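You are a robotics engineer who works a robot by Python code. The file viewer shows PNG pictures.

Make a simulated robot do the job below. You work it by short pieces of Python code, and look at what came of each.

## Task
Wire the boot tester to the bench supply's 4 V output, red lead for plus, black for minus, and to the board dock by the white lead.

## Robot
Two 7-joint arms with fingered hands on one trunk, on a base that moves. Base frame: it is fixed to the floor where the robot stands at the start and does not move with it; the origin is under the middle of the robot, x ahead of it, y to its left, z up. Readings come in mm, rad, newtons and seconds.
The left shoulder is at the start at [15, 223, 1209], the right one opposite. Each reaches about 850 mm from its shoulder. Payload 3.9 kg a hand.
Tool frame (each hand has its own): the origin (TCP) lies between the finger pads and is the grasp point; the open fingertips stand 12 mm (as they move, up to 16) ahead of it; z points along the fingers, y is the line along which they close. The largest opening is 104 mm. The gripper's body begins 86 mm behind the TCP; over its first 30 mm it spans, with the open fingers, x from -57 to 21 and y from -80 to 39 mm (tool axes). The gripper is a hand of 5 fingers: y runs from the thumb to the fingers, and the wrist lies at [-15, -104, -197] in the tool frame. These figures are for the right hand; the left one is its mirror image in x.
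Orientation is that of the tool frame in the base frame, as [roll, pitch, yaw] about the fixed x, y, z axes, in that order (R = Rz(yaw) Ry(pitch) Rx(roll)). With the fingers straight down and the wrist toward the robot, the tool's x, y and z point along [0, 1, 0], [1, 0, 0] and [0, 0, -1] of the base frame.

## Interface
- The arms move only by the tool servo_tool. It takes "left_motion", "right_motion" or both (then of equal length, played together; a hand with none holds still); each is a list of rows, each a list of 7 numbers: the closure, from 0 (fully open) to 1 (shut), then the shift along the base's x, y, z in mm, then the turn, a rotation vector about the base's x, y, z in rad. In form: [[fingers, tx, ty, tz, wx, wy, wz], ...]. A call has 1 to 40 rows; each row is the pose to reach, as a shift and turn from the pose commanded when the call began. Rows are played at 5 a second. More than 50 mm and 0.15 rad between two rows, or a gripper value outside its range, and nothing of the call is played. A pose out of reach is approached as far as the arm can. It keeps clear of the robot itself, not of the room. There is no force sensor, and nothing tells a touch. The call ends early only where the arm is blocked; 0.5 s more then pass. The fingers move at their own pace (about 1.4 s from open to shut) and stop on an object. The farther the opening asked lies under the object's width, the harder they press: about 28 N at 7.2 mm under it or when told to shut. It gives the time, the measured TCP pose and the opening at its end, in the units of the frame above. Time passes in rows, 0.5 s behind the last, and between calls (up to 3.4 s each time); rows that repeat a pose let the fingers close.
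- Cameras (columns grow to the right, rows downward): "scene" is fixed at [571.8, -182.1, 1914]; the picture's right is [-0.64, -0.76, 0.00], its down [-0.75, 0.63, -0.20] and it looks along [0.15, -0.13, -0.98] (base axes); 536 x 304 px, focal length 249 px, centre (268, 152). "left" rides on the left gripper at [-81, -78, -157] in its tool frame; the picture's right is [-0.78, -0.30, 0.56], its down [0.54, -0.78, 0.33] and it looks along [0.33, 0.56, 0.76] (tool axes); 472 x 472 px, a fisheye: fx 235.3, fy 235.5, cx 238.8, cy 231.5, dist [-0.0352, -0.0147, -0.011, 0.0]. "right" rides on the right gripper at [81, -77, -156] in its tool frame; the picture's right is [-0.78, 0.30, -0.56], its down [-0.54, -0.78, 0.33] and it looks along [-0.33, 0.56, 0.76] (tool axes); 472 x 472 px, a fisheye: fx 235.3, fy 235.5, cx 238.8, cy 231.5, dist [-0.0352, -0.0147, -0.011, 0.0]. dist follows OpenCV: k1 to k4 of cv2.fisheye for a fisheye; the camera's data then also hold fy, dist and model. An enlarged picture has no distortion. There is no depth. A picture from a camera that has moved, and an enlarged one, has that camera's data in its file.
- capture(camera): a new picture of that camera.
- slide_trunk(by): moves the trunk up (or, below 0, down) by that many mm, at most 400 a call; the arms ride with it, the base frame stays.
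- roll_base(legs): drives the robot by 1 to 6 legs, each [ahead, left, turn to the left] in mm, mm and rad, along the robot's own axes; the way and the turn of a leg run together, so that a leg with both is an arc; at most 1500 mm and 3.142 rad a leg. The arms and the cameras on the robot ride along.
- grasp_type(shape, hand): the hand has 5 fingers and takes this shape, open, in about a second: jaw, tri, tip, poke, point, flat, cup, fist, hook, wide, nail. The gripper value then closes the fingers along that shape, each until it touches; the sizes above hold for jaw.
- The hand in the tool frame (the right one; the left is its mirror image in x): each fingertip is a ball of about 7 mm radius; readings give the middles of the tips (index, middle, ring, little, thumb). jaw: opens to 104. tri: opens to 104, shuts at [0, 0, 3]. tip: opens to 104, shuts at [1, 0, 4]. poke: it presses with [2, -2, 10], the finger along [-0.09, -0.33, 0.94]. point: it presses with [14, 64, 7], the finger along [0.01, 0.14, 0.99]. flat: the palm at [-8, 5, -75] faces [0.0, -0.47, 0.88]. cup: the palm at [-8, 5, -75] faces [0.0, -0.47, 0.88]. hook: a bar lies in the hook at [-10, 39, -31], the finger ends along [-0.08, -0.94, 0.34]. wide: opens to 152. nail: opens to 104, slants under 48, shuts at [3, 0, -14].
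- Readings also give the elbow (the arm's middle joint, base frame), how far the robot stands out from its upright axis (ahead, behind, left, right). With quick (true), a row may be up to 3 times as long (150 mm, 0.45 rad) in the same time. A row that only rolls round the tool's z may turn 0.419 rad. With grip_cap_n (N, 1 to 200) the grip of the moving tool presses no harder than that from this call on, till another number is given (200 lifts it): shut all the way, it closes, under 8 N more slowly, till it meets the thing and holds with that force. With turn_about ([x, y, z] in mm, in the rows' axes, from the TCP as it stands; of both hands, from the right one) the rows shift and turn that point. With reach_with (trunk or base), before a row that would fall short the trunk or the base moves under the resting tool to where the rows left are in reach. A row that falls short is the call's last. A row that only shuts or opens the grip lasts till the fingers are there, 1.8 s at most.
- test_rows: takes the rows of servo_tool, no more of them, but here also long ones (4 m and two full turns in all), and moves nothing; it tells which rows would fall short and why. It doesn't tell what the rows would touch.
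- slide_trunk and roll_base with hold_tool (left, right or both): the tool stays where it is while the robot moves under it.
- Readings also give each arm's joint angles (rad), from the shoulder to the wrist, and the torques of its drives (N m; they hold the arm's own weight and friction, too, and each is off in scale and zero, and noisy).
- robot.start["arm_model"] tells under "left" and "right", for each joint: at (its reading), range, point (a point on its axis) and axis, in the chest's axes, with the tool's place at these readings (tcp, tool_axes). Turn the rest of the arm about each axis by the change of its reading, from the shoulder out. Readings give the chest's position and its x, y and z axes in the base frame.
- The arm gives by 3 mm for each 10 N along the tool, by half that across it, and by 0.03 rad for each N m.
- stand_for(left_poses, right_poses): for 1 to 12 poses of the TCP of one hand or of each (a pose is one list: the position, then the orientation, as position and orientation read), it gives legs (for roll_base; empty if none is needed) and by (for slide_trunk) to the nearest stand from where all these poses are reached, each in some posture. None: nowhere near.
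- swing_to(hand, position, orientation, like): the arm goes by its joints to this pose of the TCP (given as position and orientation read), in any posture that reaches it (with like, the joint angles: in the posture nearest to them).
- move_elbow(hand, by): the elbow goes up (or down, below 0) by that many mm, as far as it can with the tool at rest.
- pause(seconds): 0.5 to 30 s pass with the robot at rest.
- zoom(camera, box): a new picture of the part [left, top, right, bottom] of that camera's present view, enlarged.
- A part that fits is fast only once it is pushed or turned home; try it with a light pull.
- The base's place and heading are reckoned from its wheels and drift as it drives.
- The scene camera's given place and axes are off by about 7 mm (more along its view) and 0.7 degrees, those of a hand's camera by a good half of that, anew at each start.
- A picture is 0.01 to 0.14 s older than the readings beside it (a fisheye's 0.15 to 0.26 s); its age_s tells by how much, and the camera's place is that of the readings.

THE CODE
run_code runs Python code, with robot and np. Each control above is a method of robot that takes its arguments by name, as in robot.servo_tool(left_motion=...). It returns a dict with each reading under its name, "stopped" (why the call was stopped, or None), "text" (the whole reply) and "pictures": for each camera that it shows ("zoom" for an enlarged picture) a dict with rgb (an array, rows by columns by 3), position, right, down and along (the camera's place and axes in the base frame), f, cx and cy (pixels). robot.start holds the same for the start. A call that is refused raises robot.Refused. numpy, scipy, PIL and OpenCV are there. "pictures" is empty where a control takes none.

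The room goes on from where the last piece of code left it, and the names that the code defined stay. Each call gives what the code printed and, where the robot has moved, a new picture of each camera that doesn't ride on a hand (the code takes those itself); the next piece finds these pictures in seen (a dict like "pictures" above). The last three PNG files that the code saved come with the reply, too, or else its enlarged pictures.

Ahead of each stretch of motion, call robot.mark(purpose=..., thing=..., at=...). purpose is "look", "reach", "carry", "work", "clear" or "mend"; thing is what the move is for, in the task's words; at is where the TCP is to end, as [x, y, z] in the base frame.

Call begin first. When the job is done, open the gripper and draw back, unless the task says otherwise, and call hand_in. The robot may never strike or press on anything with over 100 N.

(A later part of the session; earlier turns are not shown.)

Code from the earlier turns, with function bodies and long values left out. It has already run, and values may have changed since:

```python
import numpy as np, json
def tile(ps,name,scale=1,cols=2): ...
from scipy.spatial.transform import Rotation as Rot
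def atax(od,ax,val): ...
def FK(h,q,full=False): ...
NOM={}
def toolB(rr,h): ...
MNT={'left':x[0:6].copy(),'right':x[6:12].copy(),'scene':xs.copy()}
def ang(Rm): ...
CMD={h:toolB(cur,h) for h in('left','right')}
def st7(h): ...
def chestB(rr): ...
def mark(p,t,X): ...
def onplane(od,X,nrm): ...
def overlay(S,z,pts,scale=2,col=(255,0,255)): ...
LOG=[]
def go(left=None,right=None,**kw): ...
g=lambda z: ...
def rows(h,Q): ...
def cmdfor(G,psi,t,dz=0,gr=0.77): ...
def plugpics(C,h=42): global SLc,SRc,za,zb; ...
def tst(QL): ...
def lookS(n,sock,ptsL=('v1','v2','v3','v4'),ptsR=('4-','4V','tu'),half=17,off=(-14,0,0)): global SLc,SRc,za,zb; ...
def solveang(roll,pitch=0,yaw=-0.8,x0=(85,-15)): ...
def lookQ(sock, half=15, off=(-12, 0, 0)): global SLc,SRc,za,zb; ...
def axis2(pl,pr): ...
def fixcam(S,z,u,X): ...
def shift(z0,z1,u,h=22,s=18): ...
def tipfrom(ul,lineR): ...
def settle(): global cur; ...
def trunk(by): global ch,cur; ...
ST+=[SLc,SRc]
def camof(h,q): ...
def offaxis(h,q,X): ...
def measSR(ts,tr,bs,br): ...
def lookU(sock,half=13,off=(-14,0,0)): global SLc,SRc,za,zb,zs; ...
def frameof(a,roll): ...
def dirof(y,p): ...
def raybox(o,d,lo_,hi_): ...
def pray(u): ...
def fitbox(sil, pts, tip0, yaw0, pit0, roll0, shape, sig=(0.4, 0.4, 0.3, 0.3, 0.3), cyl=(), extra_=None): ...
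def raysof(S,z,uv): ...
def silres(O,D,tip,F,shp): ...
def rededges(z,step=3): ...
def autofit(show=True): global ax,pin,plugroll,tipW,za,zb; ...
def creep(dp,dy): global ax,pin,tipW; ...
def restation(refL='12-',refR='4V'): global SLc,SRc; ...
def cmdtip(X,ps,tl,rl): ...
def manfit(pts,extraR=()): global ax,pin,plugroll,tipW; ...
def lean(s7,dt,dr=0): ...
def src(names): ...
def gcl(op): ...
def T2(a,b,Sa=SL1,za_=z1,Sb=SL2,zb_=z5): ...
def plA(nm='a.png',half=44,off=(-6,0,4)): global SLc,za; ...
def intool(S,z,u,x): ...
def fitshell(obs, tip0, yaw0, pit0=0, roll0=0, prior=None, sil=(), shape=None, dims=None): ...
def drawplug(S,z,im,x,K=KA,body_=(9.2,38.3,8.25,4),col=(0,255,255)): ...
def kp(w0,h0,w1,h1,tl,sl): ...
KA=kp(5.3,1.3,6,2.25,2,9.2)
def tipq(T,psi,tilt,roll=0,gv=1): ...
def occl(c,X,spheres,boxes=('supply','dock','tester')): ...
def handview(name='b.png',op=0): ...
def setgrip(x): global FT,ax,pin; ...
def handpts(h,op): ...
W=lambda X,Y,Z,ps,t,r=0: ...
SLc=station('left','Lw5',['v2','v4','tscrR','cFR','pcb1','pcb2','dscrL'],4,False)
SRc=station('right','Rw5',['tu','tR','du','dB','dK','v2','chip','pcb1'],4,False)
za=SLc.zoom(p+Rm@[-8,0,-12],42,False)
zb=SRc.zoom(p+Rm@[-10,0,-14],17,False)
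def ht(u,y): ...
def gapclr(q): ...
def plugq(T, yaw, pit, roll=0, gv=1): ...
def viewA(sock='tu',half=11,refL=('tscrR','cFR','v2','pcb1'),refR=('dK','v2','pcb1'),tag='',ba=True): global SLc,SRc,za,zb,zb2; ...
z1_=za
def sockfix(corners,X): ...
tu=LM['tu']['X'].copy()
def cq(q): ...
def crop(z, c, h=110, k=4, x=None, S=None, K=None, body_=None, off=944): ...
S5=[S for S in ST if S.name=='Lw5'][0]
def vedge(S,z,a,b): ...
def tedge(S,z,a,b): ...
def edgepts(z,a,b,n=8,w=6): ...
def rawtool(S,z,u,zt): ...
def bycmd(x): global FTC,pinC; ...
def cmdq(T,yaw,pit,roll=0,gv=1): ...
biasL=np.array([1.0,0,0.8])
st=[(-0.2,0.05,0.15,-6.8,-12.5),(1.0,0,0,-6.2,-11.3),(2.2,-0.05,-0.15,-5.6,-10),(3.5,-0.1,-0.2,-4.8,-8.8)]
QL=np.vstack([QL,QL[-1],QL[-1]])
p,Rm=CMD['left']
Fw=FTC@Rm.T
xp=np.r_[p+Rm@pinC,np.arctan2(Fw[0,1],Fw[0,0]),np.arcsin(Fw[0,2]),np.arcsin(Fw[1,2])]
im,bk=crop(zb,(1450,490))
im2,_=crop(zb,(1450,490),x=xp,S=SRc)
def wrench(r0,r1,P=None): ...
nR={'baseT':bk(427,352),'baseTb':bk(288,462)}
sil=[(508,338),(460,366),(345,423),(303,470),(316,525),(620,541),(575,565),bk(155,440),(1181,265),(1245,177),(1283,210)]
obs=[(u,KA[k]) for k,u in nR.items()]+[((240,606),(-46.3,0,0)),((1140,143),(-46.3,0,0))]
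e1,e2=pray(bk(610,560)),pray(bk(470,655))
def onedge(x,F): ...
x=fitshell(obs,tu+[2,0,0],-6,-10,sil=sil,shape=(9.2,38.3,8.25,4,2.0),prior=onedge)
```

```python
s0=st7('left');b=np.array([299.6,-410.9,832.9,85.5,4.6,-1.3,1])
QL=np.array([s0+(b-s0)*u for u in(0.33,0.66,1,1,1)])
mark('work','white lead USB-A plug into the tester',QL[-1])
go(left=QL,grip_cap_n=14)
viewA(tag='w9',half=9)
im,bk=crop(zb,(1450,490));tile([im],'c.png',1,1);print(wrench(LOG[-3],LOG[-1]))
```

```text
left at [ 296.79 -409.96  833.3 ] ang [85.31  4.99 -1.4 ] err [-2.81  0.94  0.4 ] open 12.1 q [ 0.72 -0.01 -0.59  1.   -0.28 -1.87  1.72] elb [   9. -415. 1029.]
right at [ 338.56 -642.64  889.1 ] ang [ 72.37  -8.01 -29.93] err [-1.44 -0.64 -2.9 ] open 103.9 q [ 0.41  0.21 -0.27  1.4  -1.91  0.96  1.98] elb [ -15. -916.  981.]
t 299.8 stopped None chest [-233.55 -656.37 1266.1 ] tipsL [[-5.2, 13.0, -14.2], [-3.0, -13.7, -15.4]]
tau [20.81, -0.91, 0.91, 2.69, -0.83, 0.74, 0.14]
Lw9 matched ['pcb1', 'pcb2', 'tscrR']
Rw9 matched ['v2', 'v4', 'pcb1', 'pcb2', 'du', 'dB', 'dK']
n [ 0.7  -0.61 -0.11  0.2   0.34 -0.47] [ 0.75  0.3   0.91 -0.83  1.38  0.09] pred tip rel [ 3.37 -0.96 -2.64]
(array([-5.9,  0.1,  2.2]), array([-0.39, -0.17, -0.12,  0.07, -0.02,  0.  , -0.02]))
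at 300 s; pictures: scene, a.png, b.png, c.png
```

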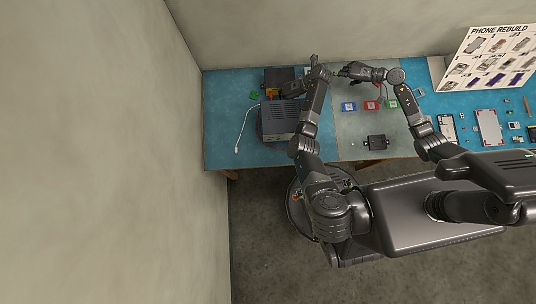

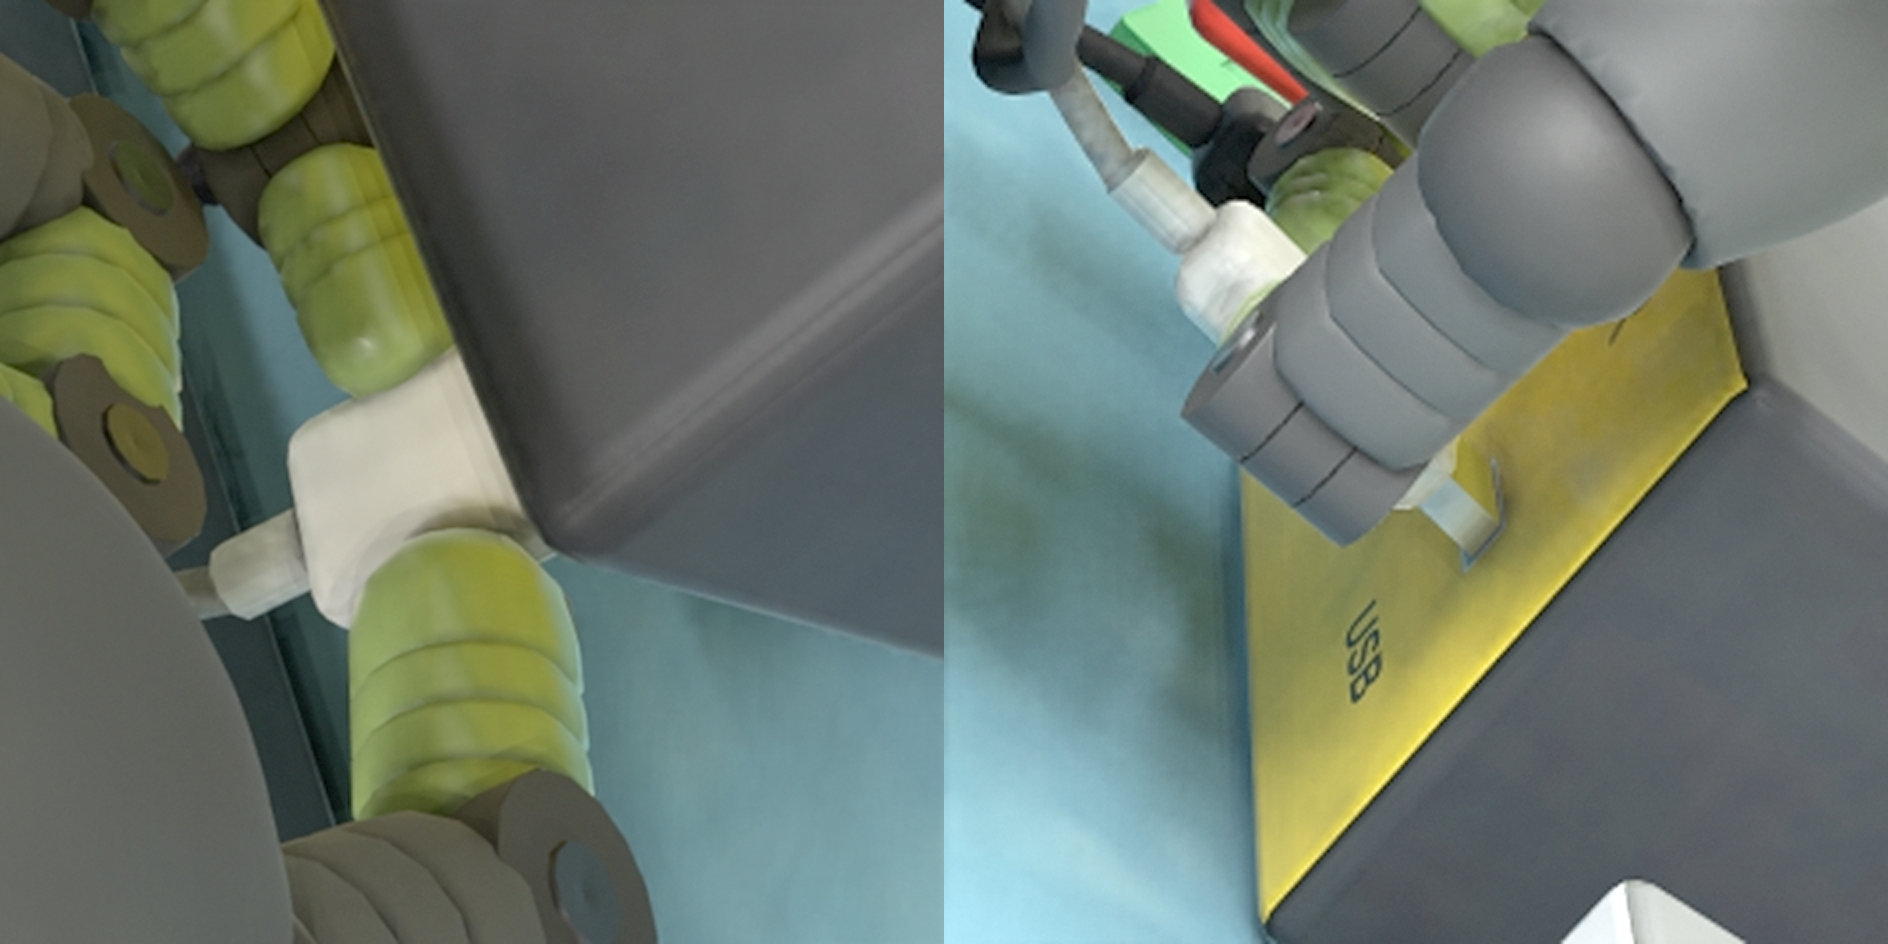

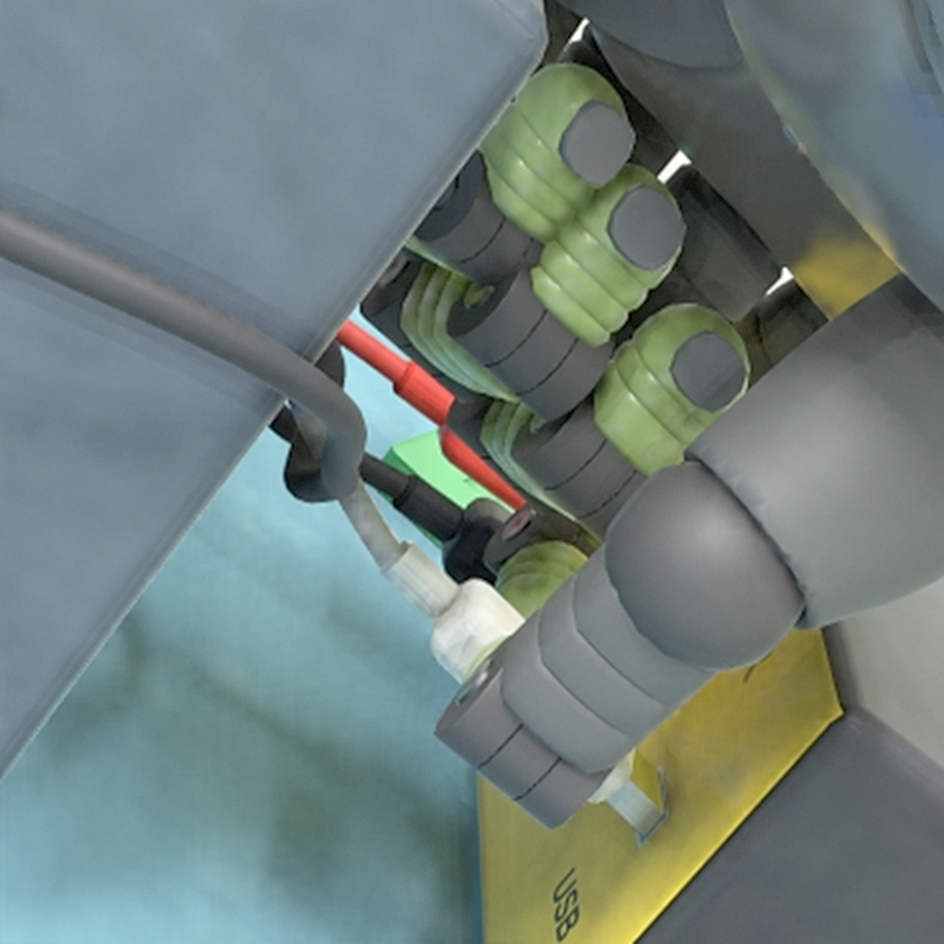

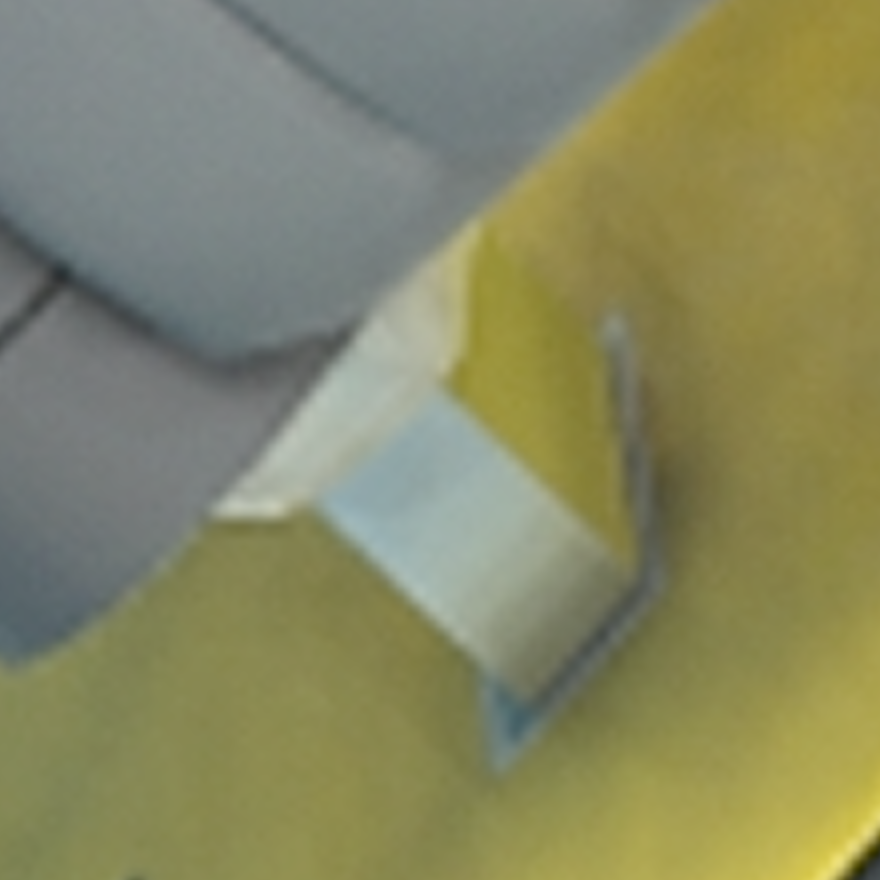

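```python
print(sockfix([bk(612,308),bk(495,775)],tu))
nR={'baseT':bk(440,380),'baseTb':bk(314,500)}
sil=[(452,351),(400,381),(330,410),(288,450),(300,510),bk(215,516),(1177,285),(1237,201),(1280,232)]
obs=[(u,KA[k]) for k,u in nR.items()]+[((228,582),(-46.3,0,0)),((1130,172),(-46.3,0,0))]
e1,e2=pray(bk(615,556)),pray(bk(480,668))
x=fitshell(obs,tu+[2.5,0,0],-4,-7,sil=sil,shape=(9.2,38.3,8.25,4,2.0),prior=onedge);print('rel',x[:3]-tu)
print('near side meets the face at',onplane(pray(bk(637,578)),tu,np.array([1,-0.014,0]))-tu,onplane(pray(bk(530,708)),tu,np.array([1,-0.014,0]))-tu)
setgrip(x)
```

```text
[ 0.2  -0.    0.19]
tip [ 329.06 -417.13  842.53] +- [0.12 0.56 0.35] ypr [-10.7  -7.1  -3.3] +- [0.9 0.6 1.6] cost 9.8
rel [ 2.47 -2.48  0.72]
near side meets the face at [-0.08 -5.67  2.74] [-0.08 -6.03 -1.64]
pin [-31.82  -4.28 -12.15] pinch pt [ -4.99  -1.4  -13.1 ] gamma -2.0 yaw off -6.1 roll off 4.1
at 300 s; pictures: none, as the robot has not moved
```

```python
def fixedges(v,t):
    a,dd=vedge(SLc,za,*v);b=tedge(SLc,za,*t);ea=np.median(a)+3.2;eb=np.median(b)-2.55
    o,d=SLc.ray(za,*(np.array(t[1])/2));n=np.cross(d,[0.014,1,0]);n/=np.linalg.norm(n)
    A=np.array([[-dd[1],dd[0],0],n]);m=np.linalg.lstsq(A,np.array([ea,eb]),rcond=None)[0];SLc.t0=SLc.t0+m
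    print('edges',ea.round(2),eb.round(2),'shift',m,np.median(vedge(SLc,za,*v)[0]),np.median(tedge(SLc,za,*t)))
fixedges(((600,565),(920,652)),((385,160),(520,488)))
def pr(x,F):
    s=(tu[0]-0.08-(x[:3]-6*F[1])[0])/F[0,0];P=x[:3]-6*F[1]+s*F[0]
    return onedge(x,F)+[(P[1]-tu[1]+5.9)/0.25]
x=fitshell(obs,tu+[2.5,0,0],-4,-7,sil=sil,shape=(9.2,38.3,8.25,4,2.0),prior=pr);print('rel',x[:3]-tu);setgrip(x)
for nm,u,zt in(('thumb disc',(587,882),-18),('relief end',(228,582),-12),('rear corner',(288,450),-15)):print(nm,rawtool(SLc,za,u,zt))
tile([drawplug(SLc,za,g({'rgb':overlay(SLc,za,[])}),x,KA),drawplug(SRc,zb,g({'rgb':overlay(SRc,zb,[])}),x,KA)],'a.png',1)
```

```text
edges -0.31 0.01 shift [0.1  0.34 0.15] -3.2 2.5549999999999997
tip [ 329.3  -415.24  841.66] +- [0.12 0.3  0.25] ypr [-8.6 -8.1 -4.4] +- [0.5 0.5 1.6] cost 12.8
rel [ 2.71 -0.59 -0.15]
pin [-31.98  -2.4  -11.25] pinch pt [ -5.09  -0.51 -12.69] gamma -3.1 yaw off -4.0 roll off 5.4
thumb disc [ -7.15 -34.87 -18.  ]
relief end [ 17.43   1.12 -12.  ]
rear corner [  7.03   6.36 -15.  ]
at 300 s; pictures: a.png
```

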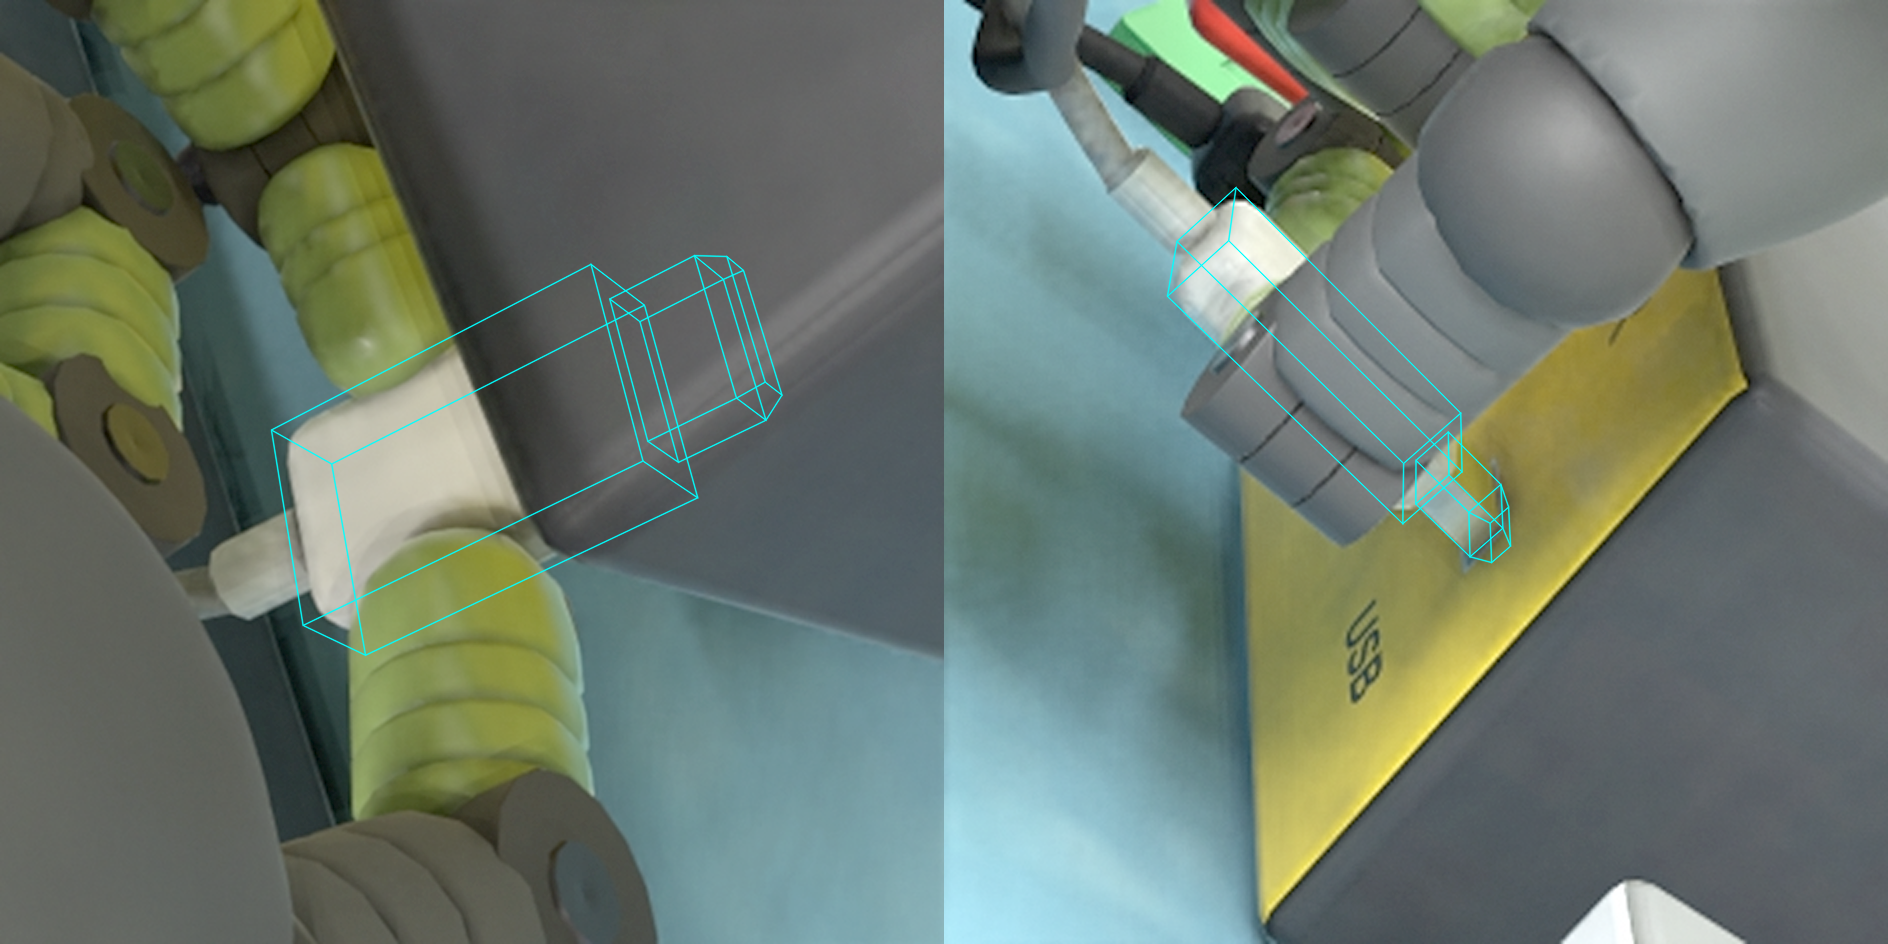

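```python
s0=st7('left');b=np.array([300.0,-414.6,830.0,89.3,4.4,-0.8,1])
QL=np.array([s0+(b-s0)*u for u in(0.25,0.5,0.75,1,1,1)])
mark('work','white lead USB-A plug into the tester',QL[-1])
go(left=QL)
viewA(tag='w10',half=9)
im,bk=crop(zb,(1450,490));tile([im],'c.png',1,1);print(wrench(LOG[-4],LOG[-1]))
```

```text
left at [ 298.98 -413.93  830.7 ] ang [89.03  4.81 -0.89] err [-1.02  0.67  0.7 ] open 11.8 q [ 0.75 -0.01 -0.63  0.95 -0.21 -1.88  1.8 ] elb [  14. -416. 1038.]
right at [ 338.72 -642.52  889.1 ] ang [ 72.37  -8.01 -29.93] err [-1.28 -0.52 -2.9 ] open 103.9 q [ 0.41  0.21 -0.27  1.39 -1.91  0.96  1.98] elb [ -15. -916.  981.]
t 301.1 stopped None chest [-233.5  -656.09 1266.5 ] tipsL [[-5.2, 13.0, -14.2], [-3.0, -13.7, -15.4]]
tau [22.19, -1.42, 1.1, 2.95, -0.4, 0.83, 0.17]
Lw10 matched ['pcb1', 'pcb2', 'tscrR']
Rw10 matched ['v2', 'v4', 'pcb1', 'pcb2', 'du', 'dB', 'dK']
n [ 1.06 -1.31  0.53  0.86  0.44 -0.75] [ 0.86  0.08  0.89 -0.43  1.61 -0.18] pred tip rel [ 5.36 -2.35 -2.42]
(array([-5.7,  2.4,  2.1]), array([ 1.12,  0.84,  0.27, -0.12,  0.05, -0.01,  0.05]))
at 301 s; pictures: scene, a.png, b.png, c.png
```

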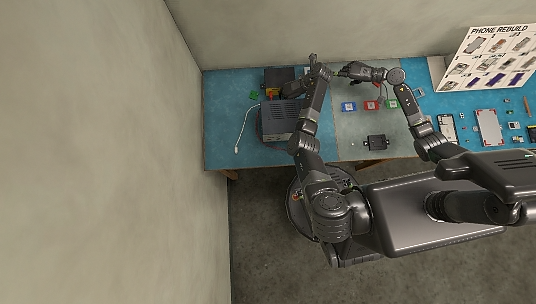

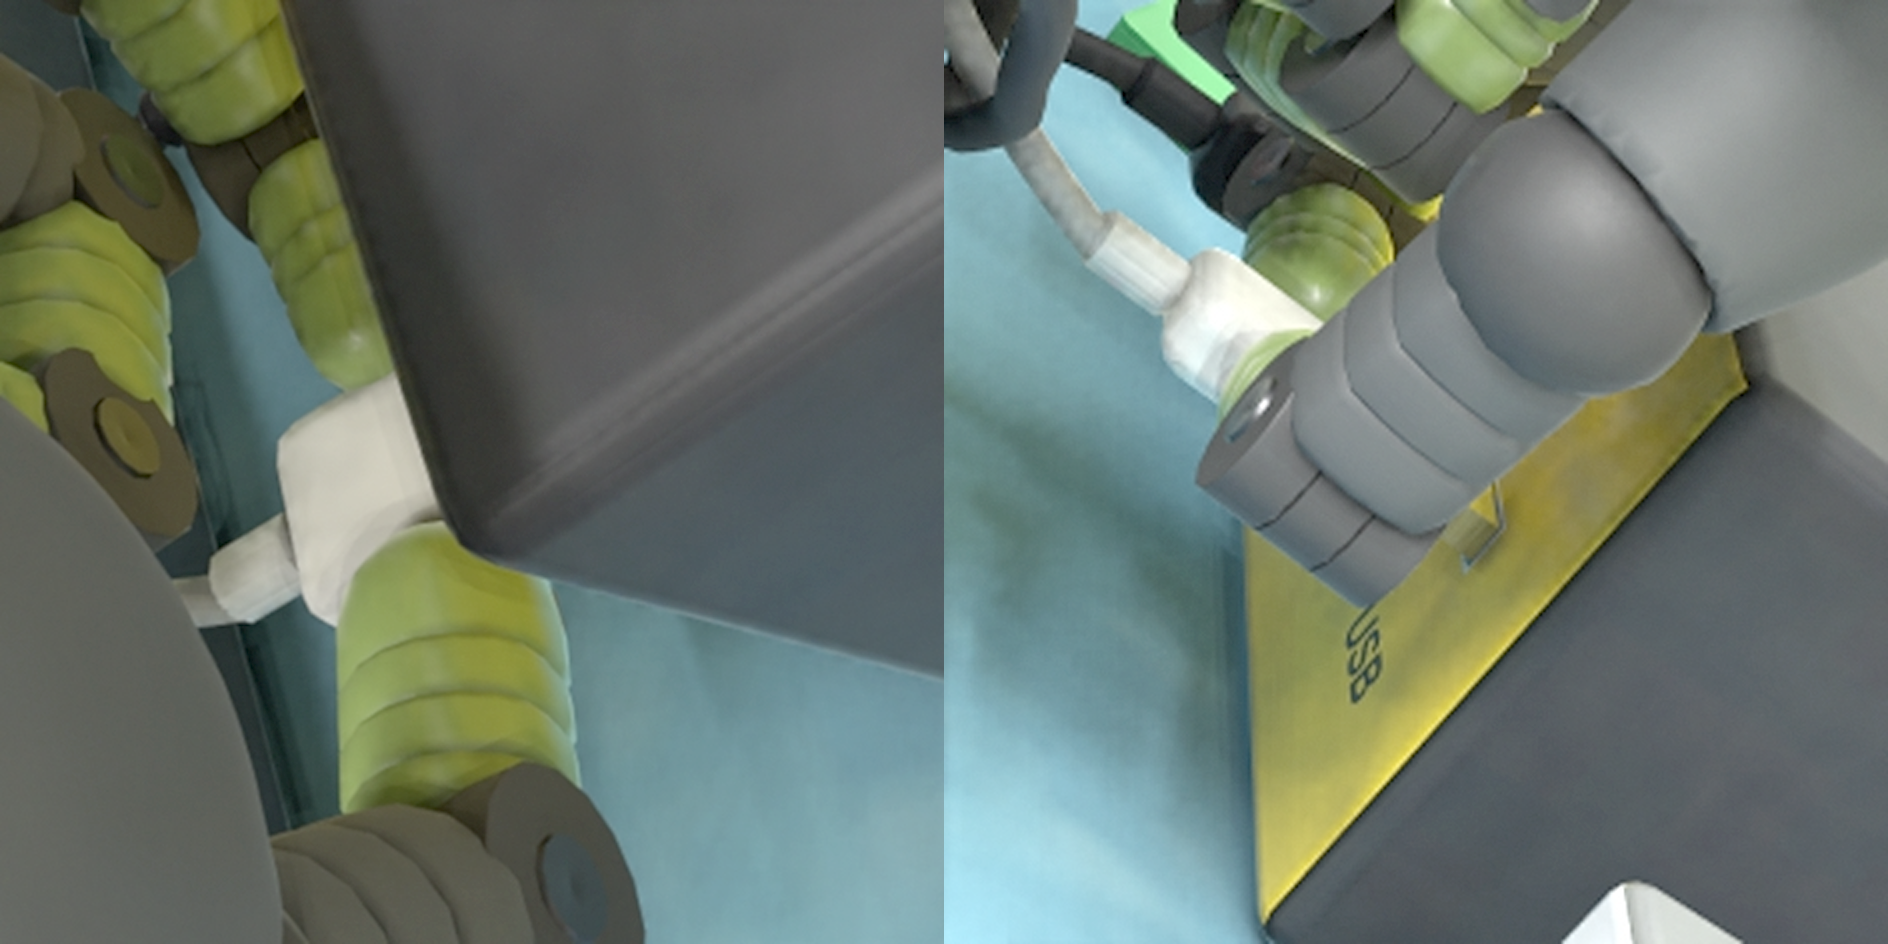

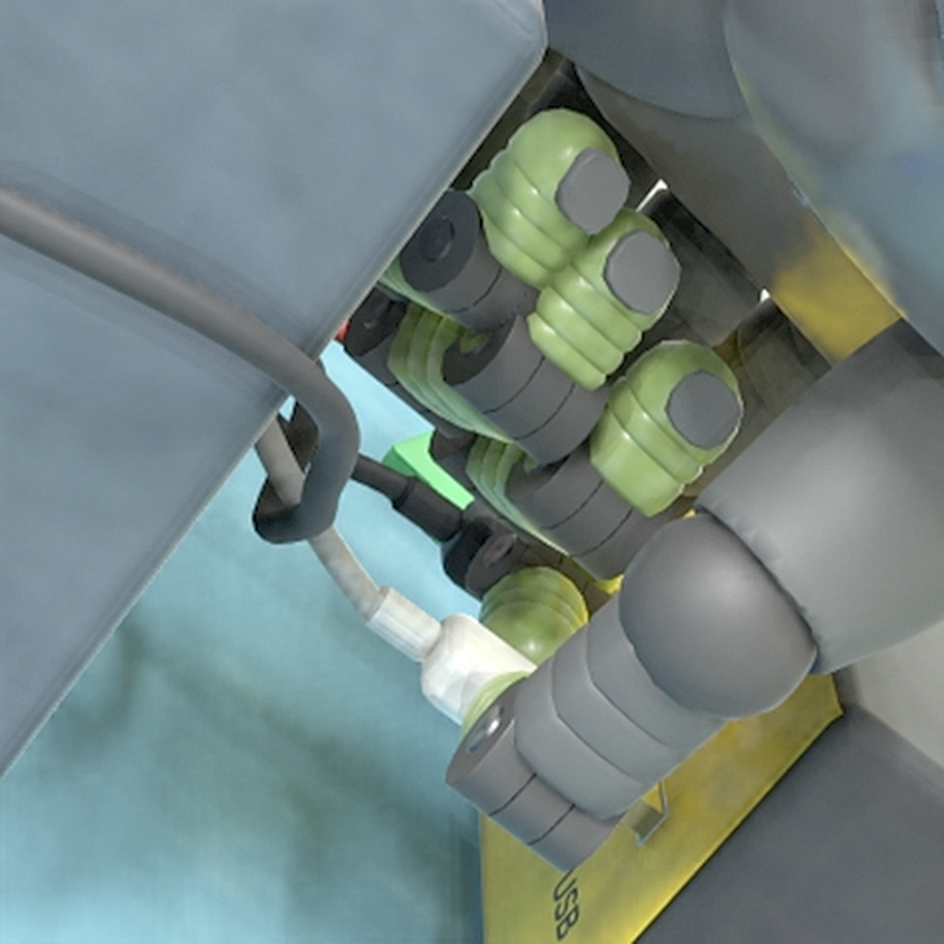

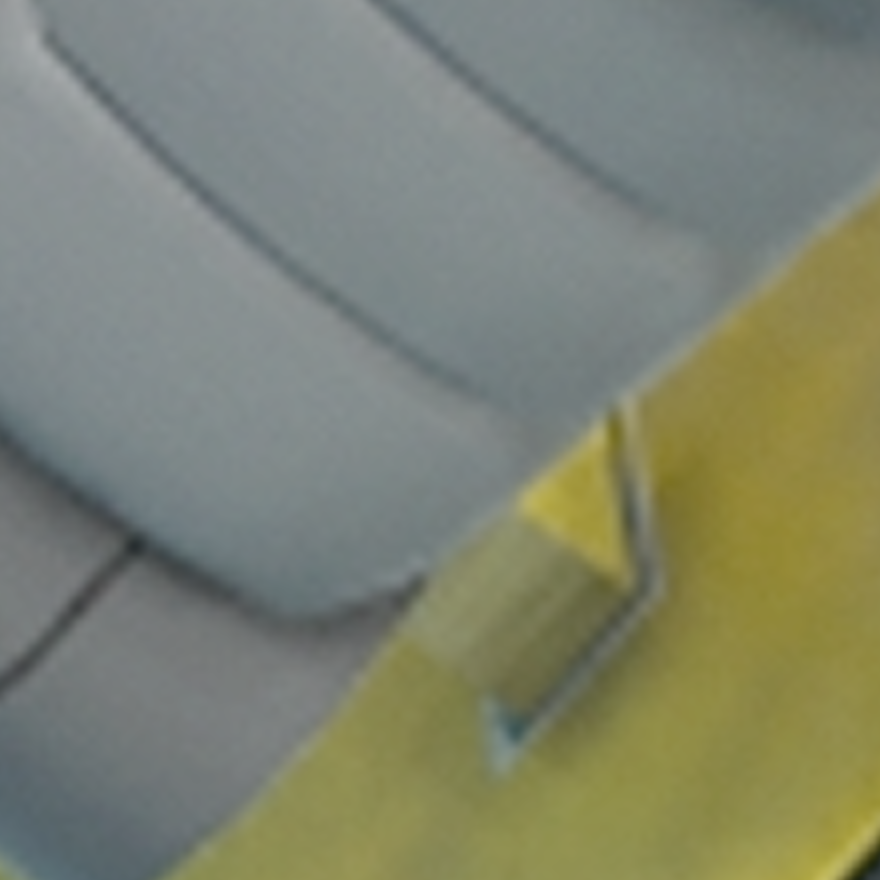

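```python
print(sockfix([(1450+(612-440)/4,490+(308-440)/4),bk(497,776)],tu))
fixedges(((520,570),(920,672)),((335,165),(440,492)))
sil=[(392,378),(350,393),(310,414),(277,452),(292,540),(1163,345),(1190,378),(1215,250),(1260,277),(1310,320)]
obs=[((226,590),(-46.3,0,0)),((1105,238),(-46.3,0,0))]
e1,e2=pray(bk(600,563)),pray(bk(450,672))
x=fitshell(obs,tu+[4,0,0],-2,-2,sil=sil,shape=(9.2,38.3,8.25,4,2.0),prior=lambda x,F:pr(x,F)+[x[5]/0.03]);print('rel',x[:3]-tu);setgrip(x)
tile([drawplug(SLc,za,g({'rgb':overlay(SLc,za,[])}),x,KA),drawplug(SRc,zb,g({'rgb':overlay(SRc,zb,[])}),x,KA)],'a.png',1)
```

```text
[ 0.28 -0.05  0.15]
edges -0.36 -0.09 shift [0.04 0.45 0.23] -3.2 2.5549999999999997
tip [ 330.42 -414.9   841.44] +- [0.13 0.27 0.2 ] ypr [-3.4 -1.7 -4.2] +- [0.5 0.4 1. ] cost 17.8
rel [ 3.83 -0.25 -0.37]
pin [-30.43  -0.27 -13.35] pinch pt [ -3.5    0.9  -11.87] gamma 3.1 yaw off -2.5 roll off 4.9
at 301 s; pictures: a.png
```

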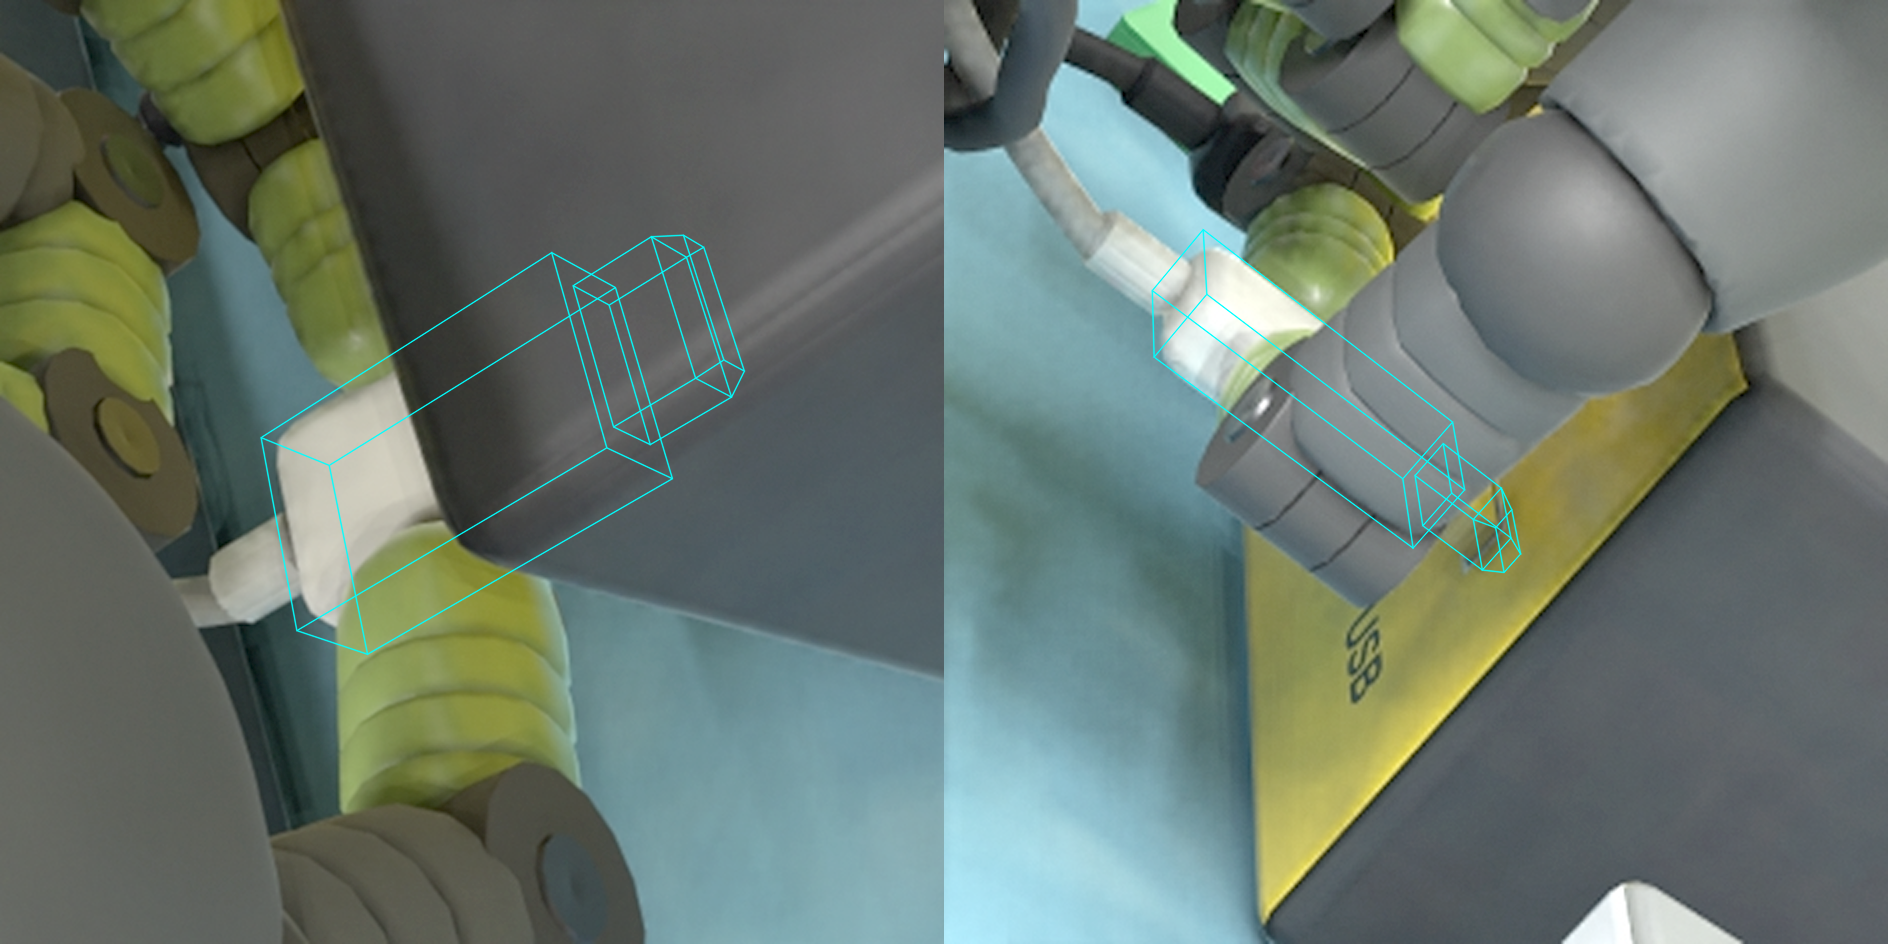

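```python
s0=st7('left');b=np.array([308.0,-415.4,829.8,90.3,3.2,-0.3,1])
QL=np.array([s0+(b-s0)*u for u in(0.25,0.5,0.75,1,1,1)])
mark('work','white lead USB-A plug into the tester',QL[-1])
go(left=QL,grip_cap_n=18)
viewA(tag='w11',half=9)
print(wrench(LOG[-5],LOG[-1]))
```

```text
left at [ 302.86 -414.8   830.  ] ang [90.45  3.32 -0.38] err [-5.14  0.6   0.2 ] open 11.9 q [ 0.76 -0.02 -0.61  0.92 -0.21 -1.85  1.84] elb [  18. -421. 1037.]
right at [ 339.56 -642.14  889.4 ] ang [ 72.35  -8.07 -29.92] err [-0.44 -0.14 -2.6 ] open 103.9 q [ 0.41  0.21 -0.27  1.39 -1.91  0.96  1.98] elb [ -15. -916.  981.]
t 302.5 stopped None chest [-235.22 -655.12 1265.3 ] tipsL [[-3.8, 12.9, -13.9], [-3.0, -13.7, -15.4]]
tau [24.34, -1.7, 0.97, 3.94, -0.92, 1.61, 0.18]
Lw11 matched ['pcb1', 'pcb2', 'tscrR']
Rw11 matched ['v4', 'pcb1', 'pcb2', 'du', 'dB', 'dK']
n [ 1.42 -0.5  -0.41  0.32  1.4  -0.32] [ 0.27 -0.38  0.1   0.4   0.39  0.33] pred tip rel [ 7.67 -0.21 -0.03]
(array([-9.8,  1.9,  0.7]), array([ 0.78,  0.48, -0.01, -0.13,  0.02,  0.01, -0.08]))
at 302 s; pictures: scene, a.png, b.png
```

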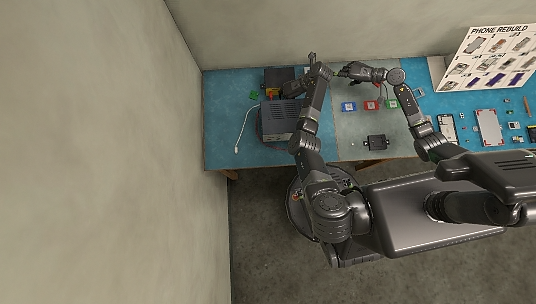

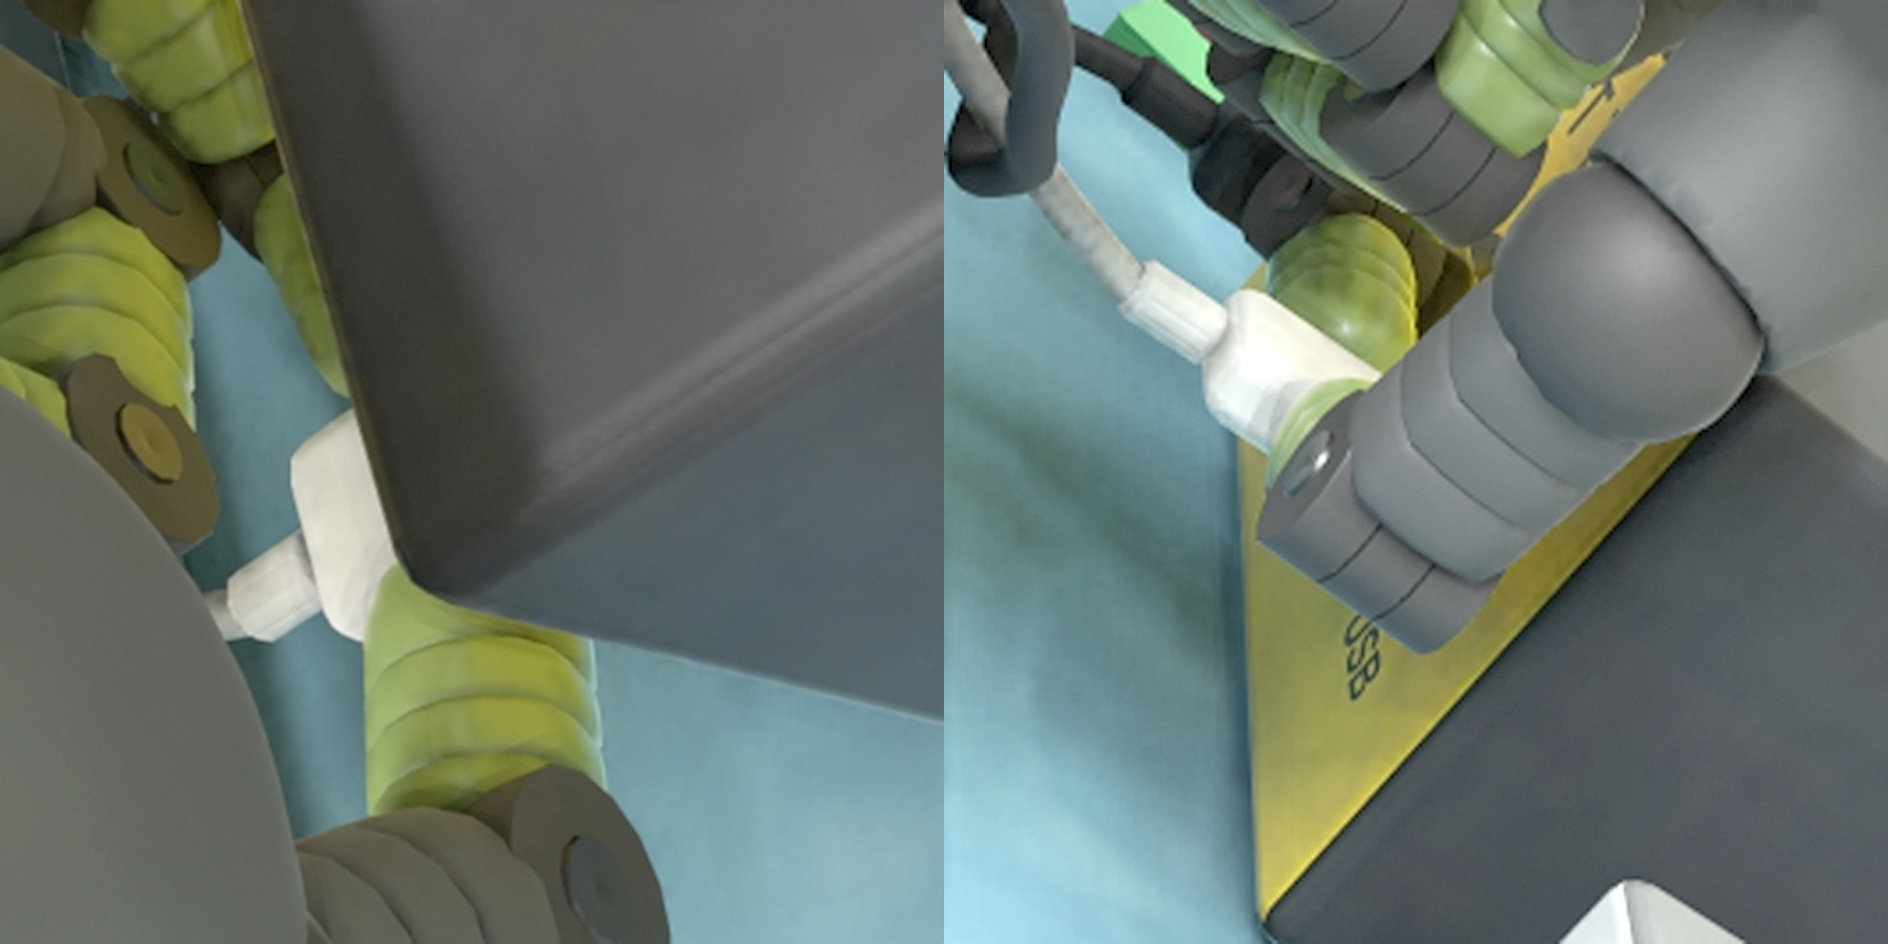

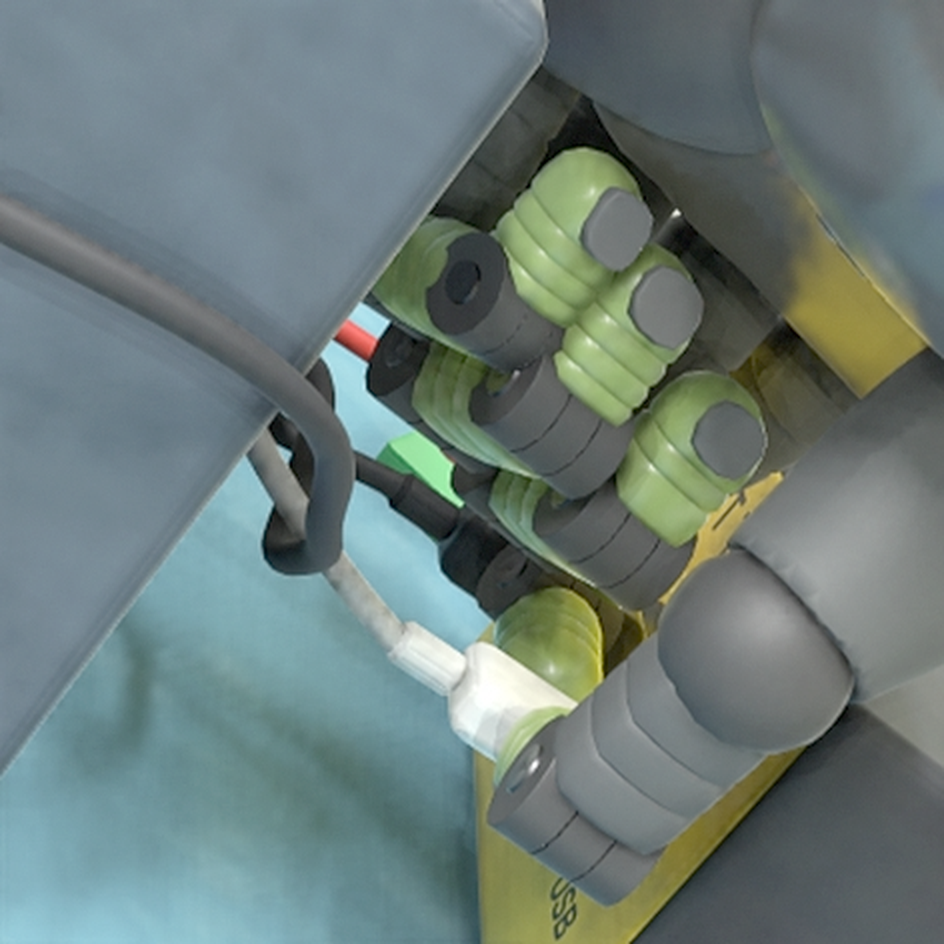

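```python
print(fixcam(SRc,zb,(1480.4-944,516.5-2),tu))
fixedges(((470,610),(920,713)),((280,150),(388,525)))
sil=[(350,411),(320,430),(290,470),(305,560),(1204,392),(1240,427),(1250,291),(1300,321),(1370,369)]
obs=[((243,608),(-46.3,0,0)),((1140,288),(-46.3,0,0))]
def pr2(x,F):
    s=(tu[0]-x[0])/F[0,0];P=x[:3]+s*F[0]
    return [(P[1]-tu[1])/0.3,(P[2]-tu[2])/0.3,x[5]/0.03]
x=fitshell(obs,tu+[9,0,0],-1,0,sil=sil,shape=(9.2,38.3,8.25,4,2.0),prior=pr2);print('rel',x[:3]-tu);setgrip(x)
tile([drawplug(SLc,za,g({'rgb':overlay(SLc,za,[])}),x,KA),drawplug(SRc,zb,g({'rgb':overlay(SRc,zb,[])}),x,KA)],'a.png',1);zbA=zb
```

```text
[0.11 0.01 0.14]
edges -0.75 0.25 shift [0.38 0.66 0.11] -3.2 2.55
tip [ 334.75 -414.77  841.8 ] +- [0.13 0.35 0.31] ypr [-0.   0.4 -3.6] +- [0.6 0.5 1.1] cost 9.7
rel [ 8.16 -0.12 -0.01]
pin [-31.15  -0.15 -13.63] pinch pt [ -4.21   0.07 -11.9 ] gamma 3.7 yaw off -0.5 roll off 4.0
at 302 s; pictures: a.png
```

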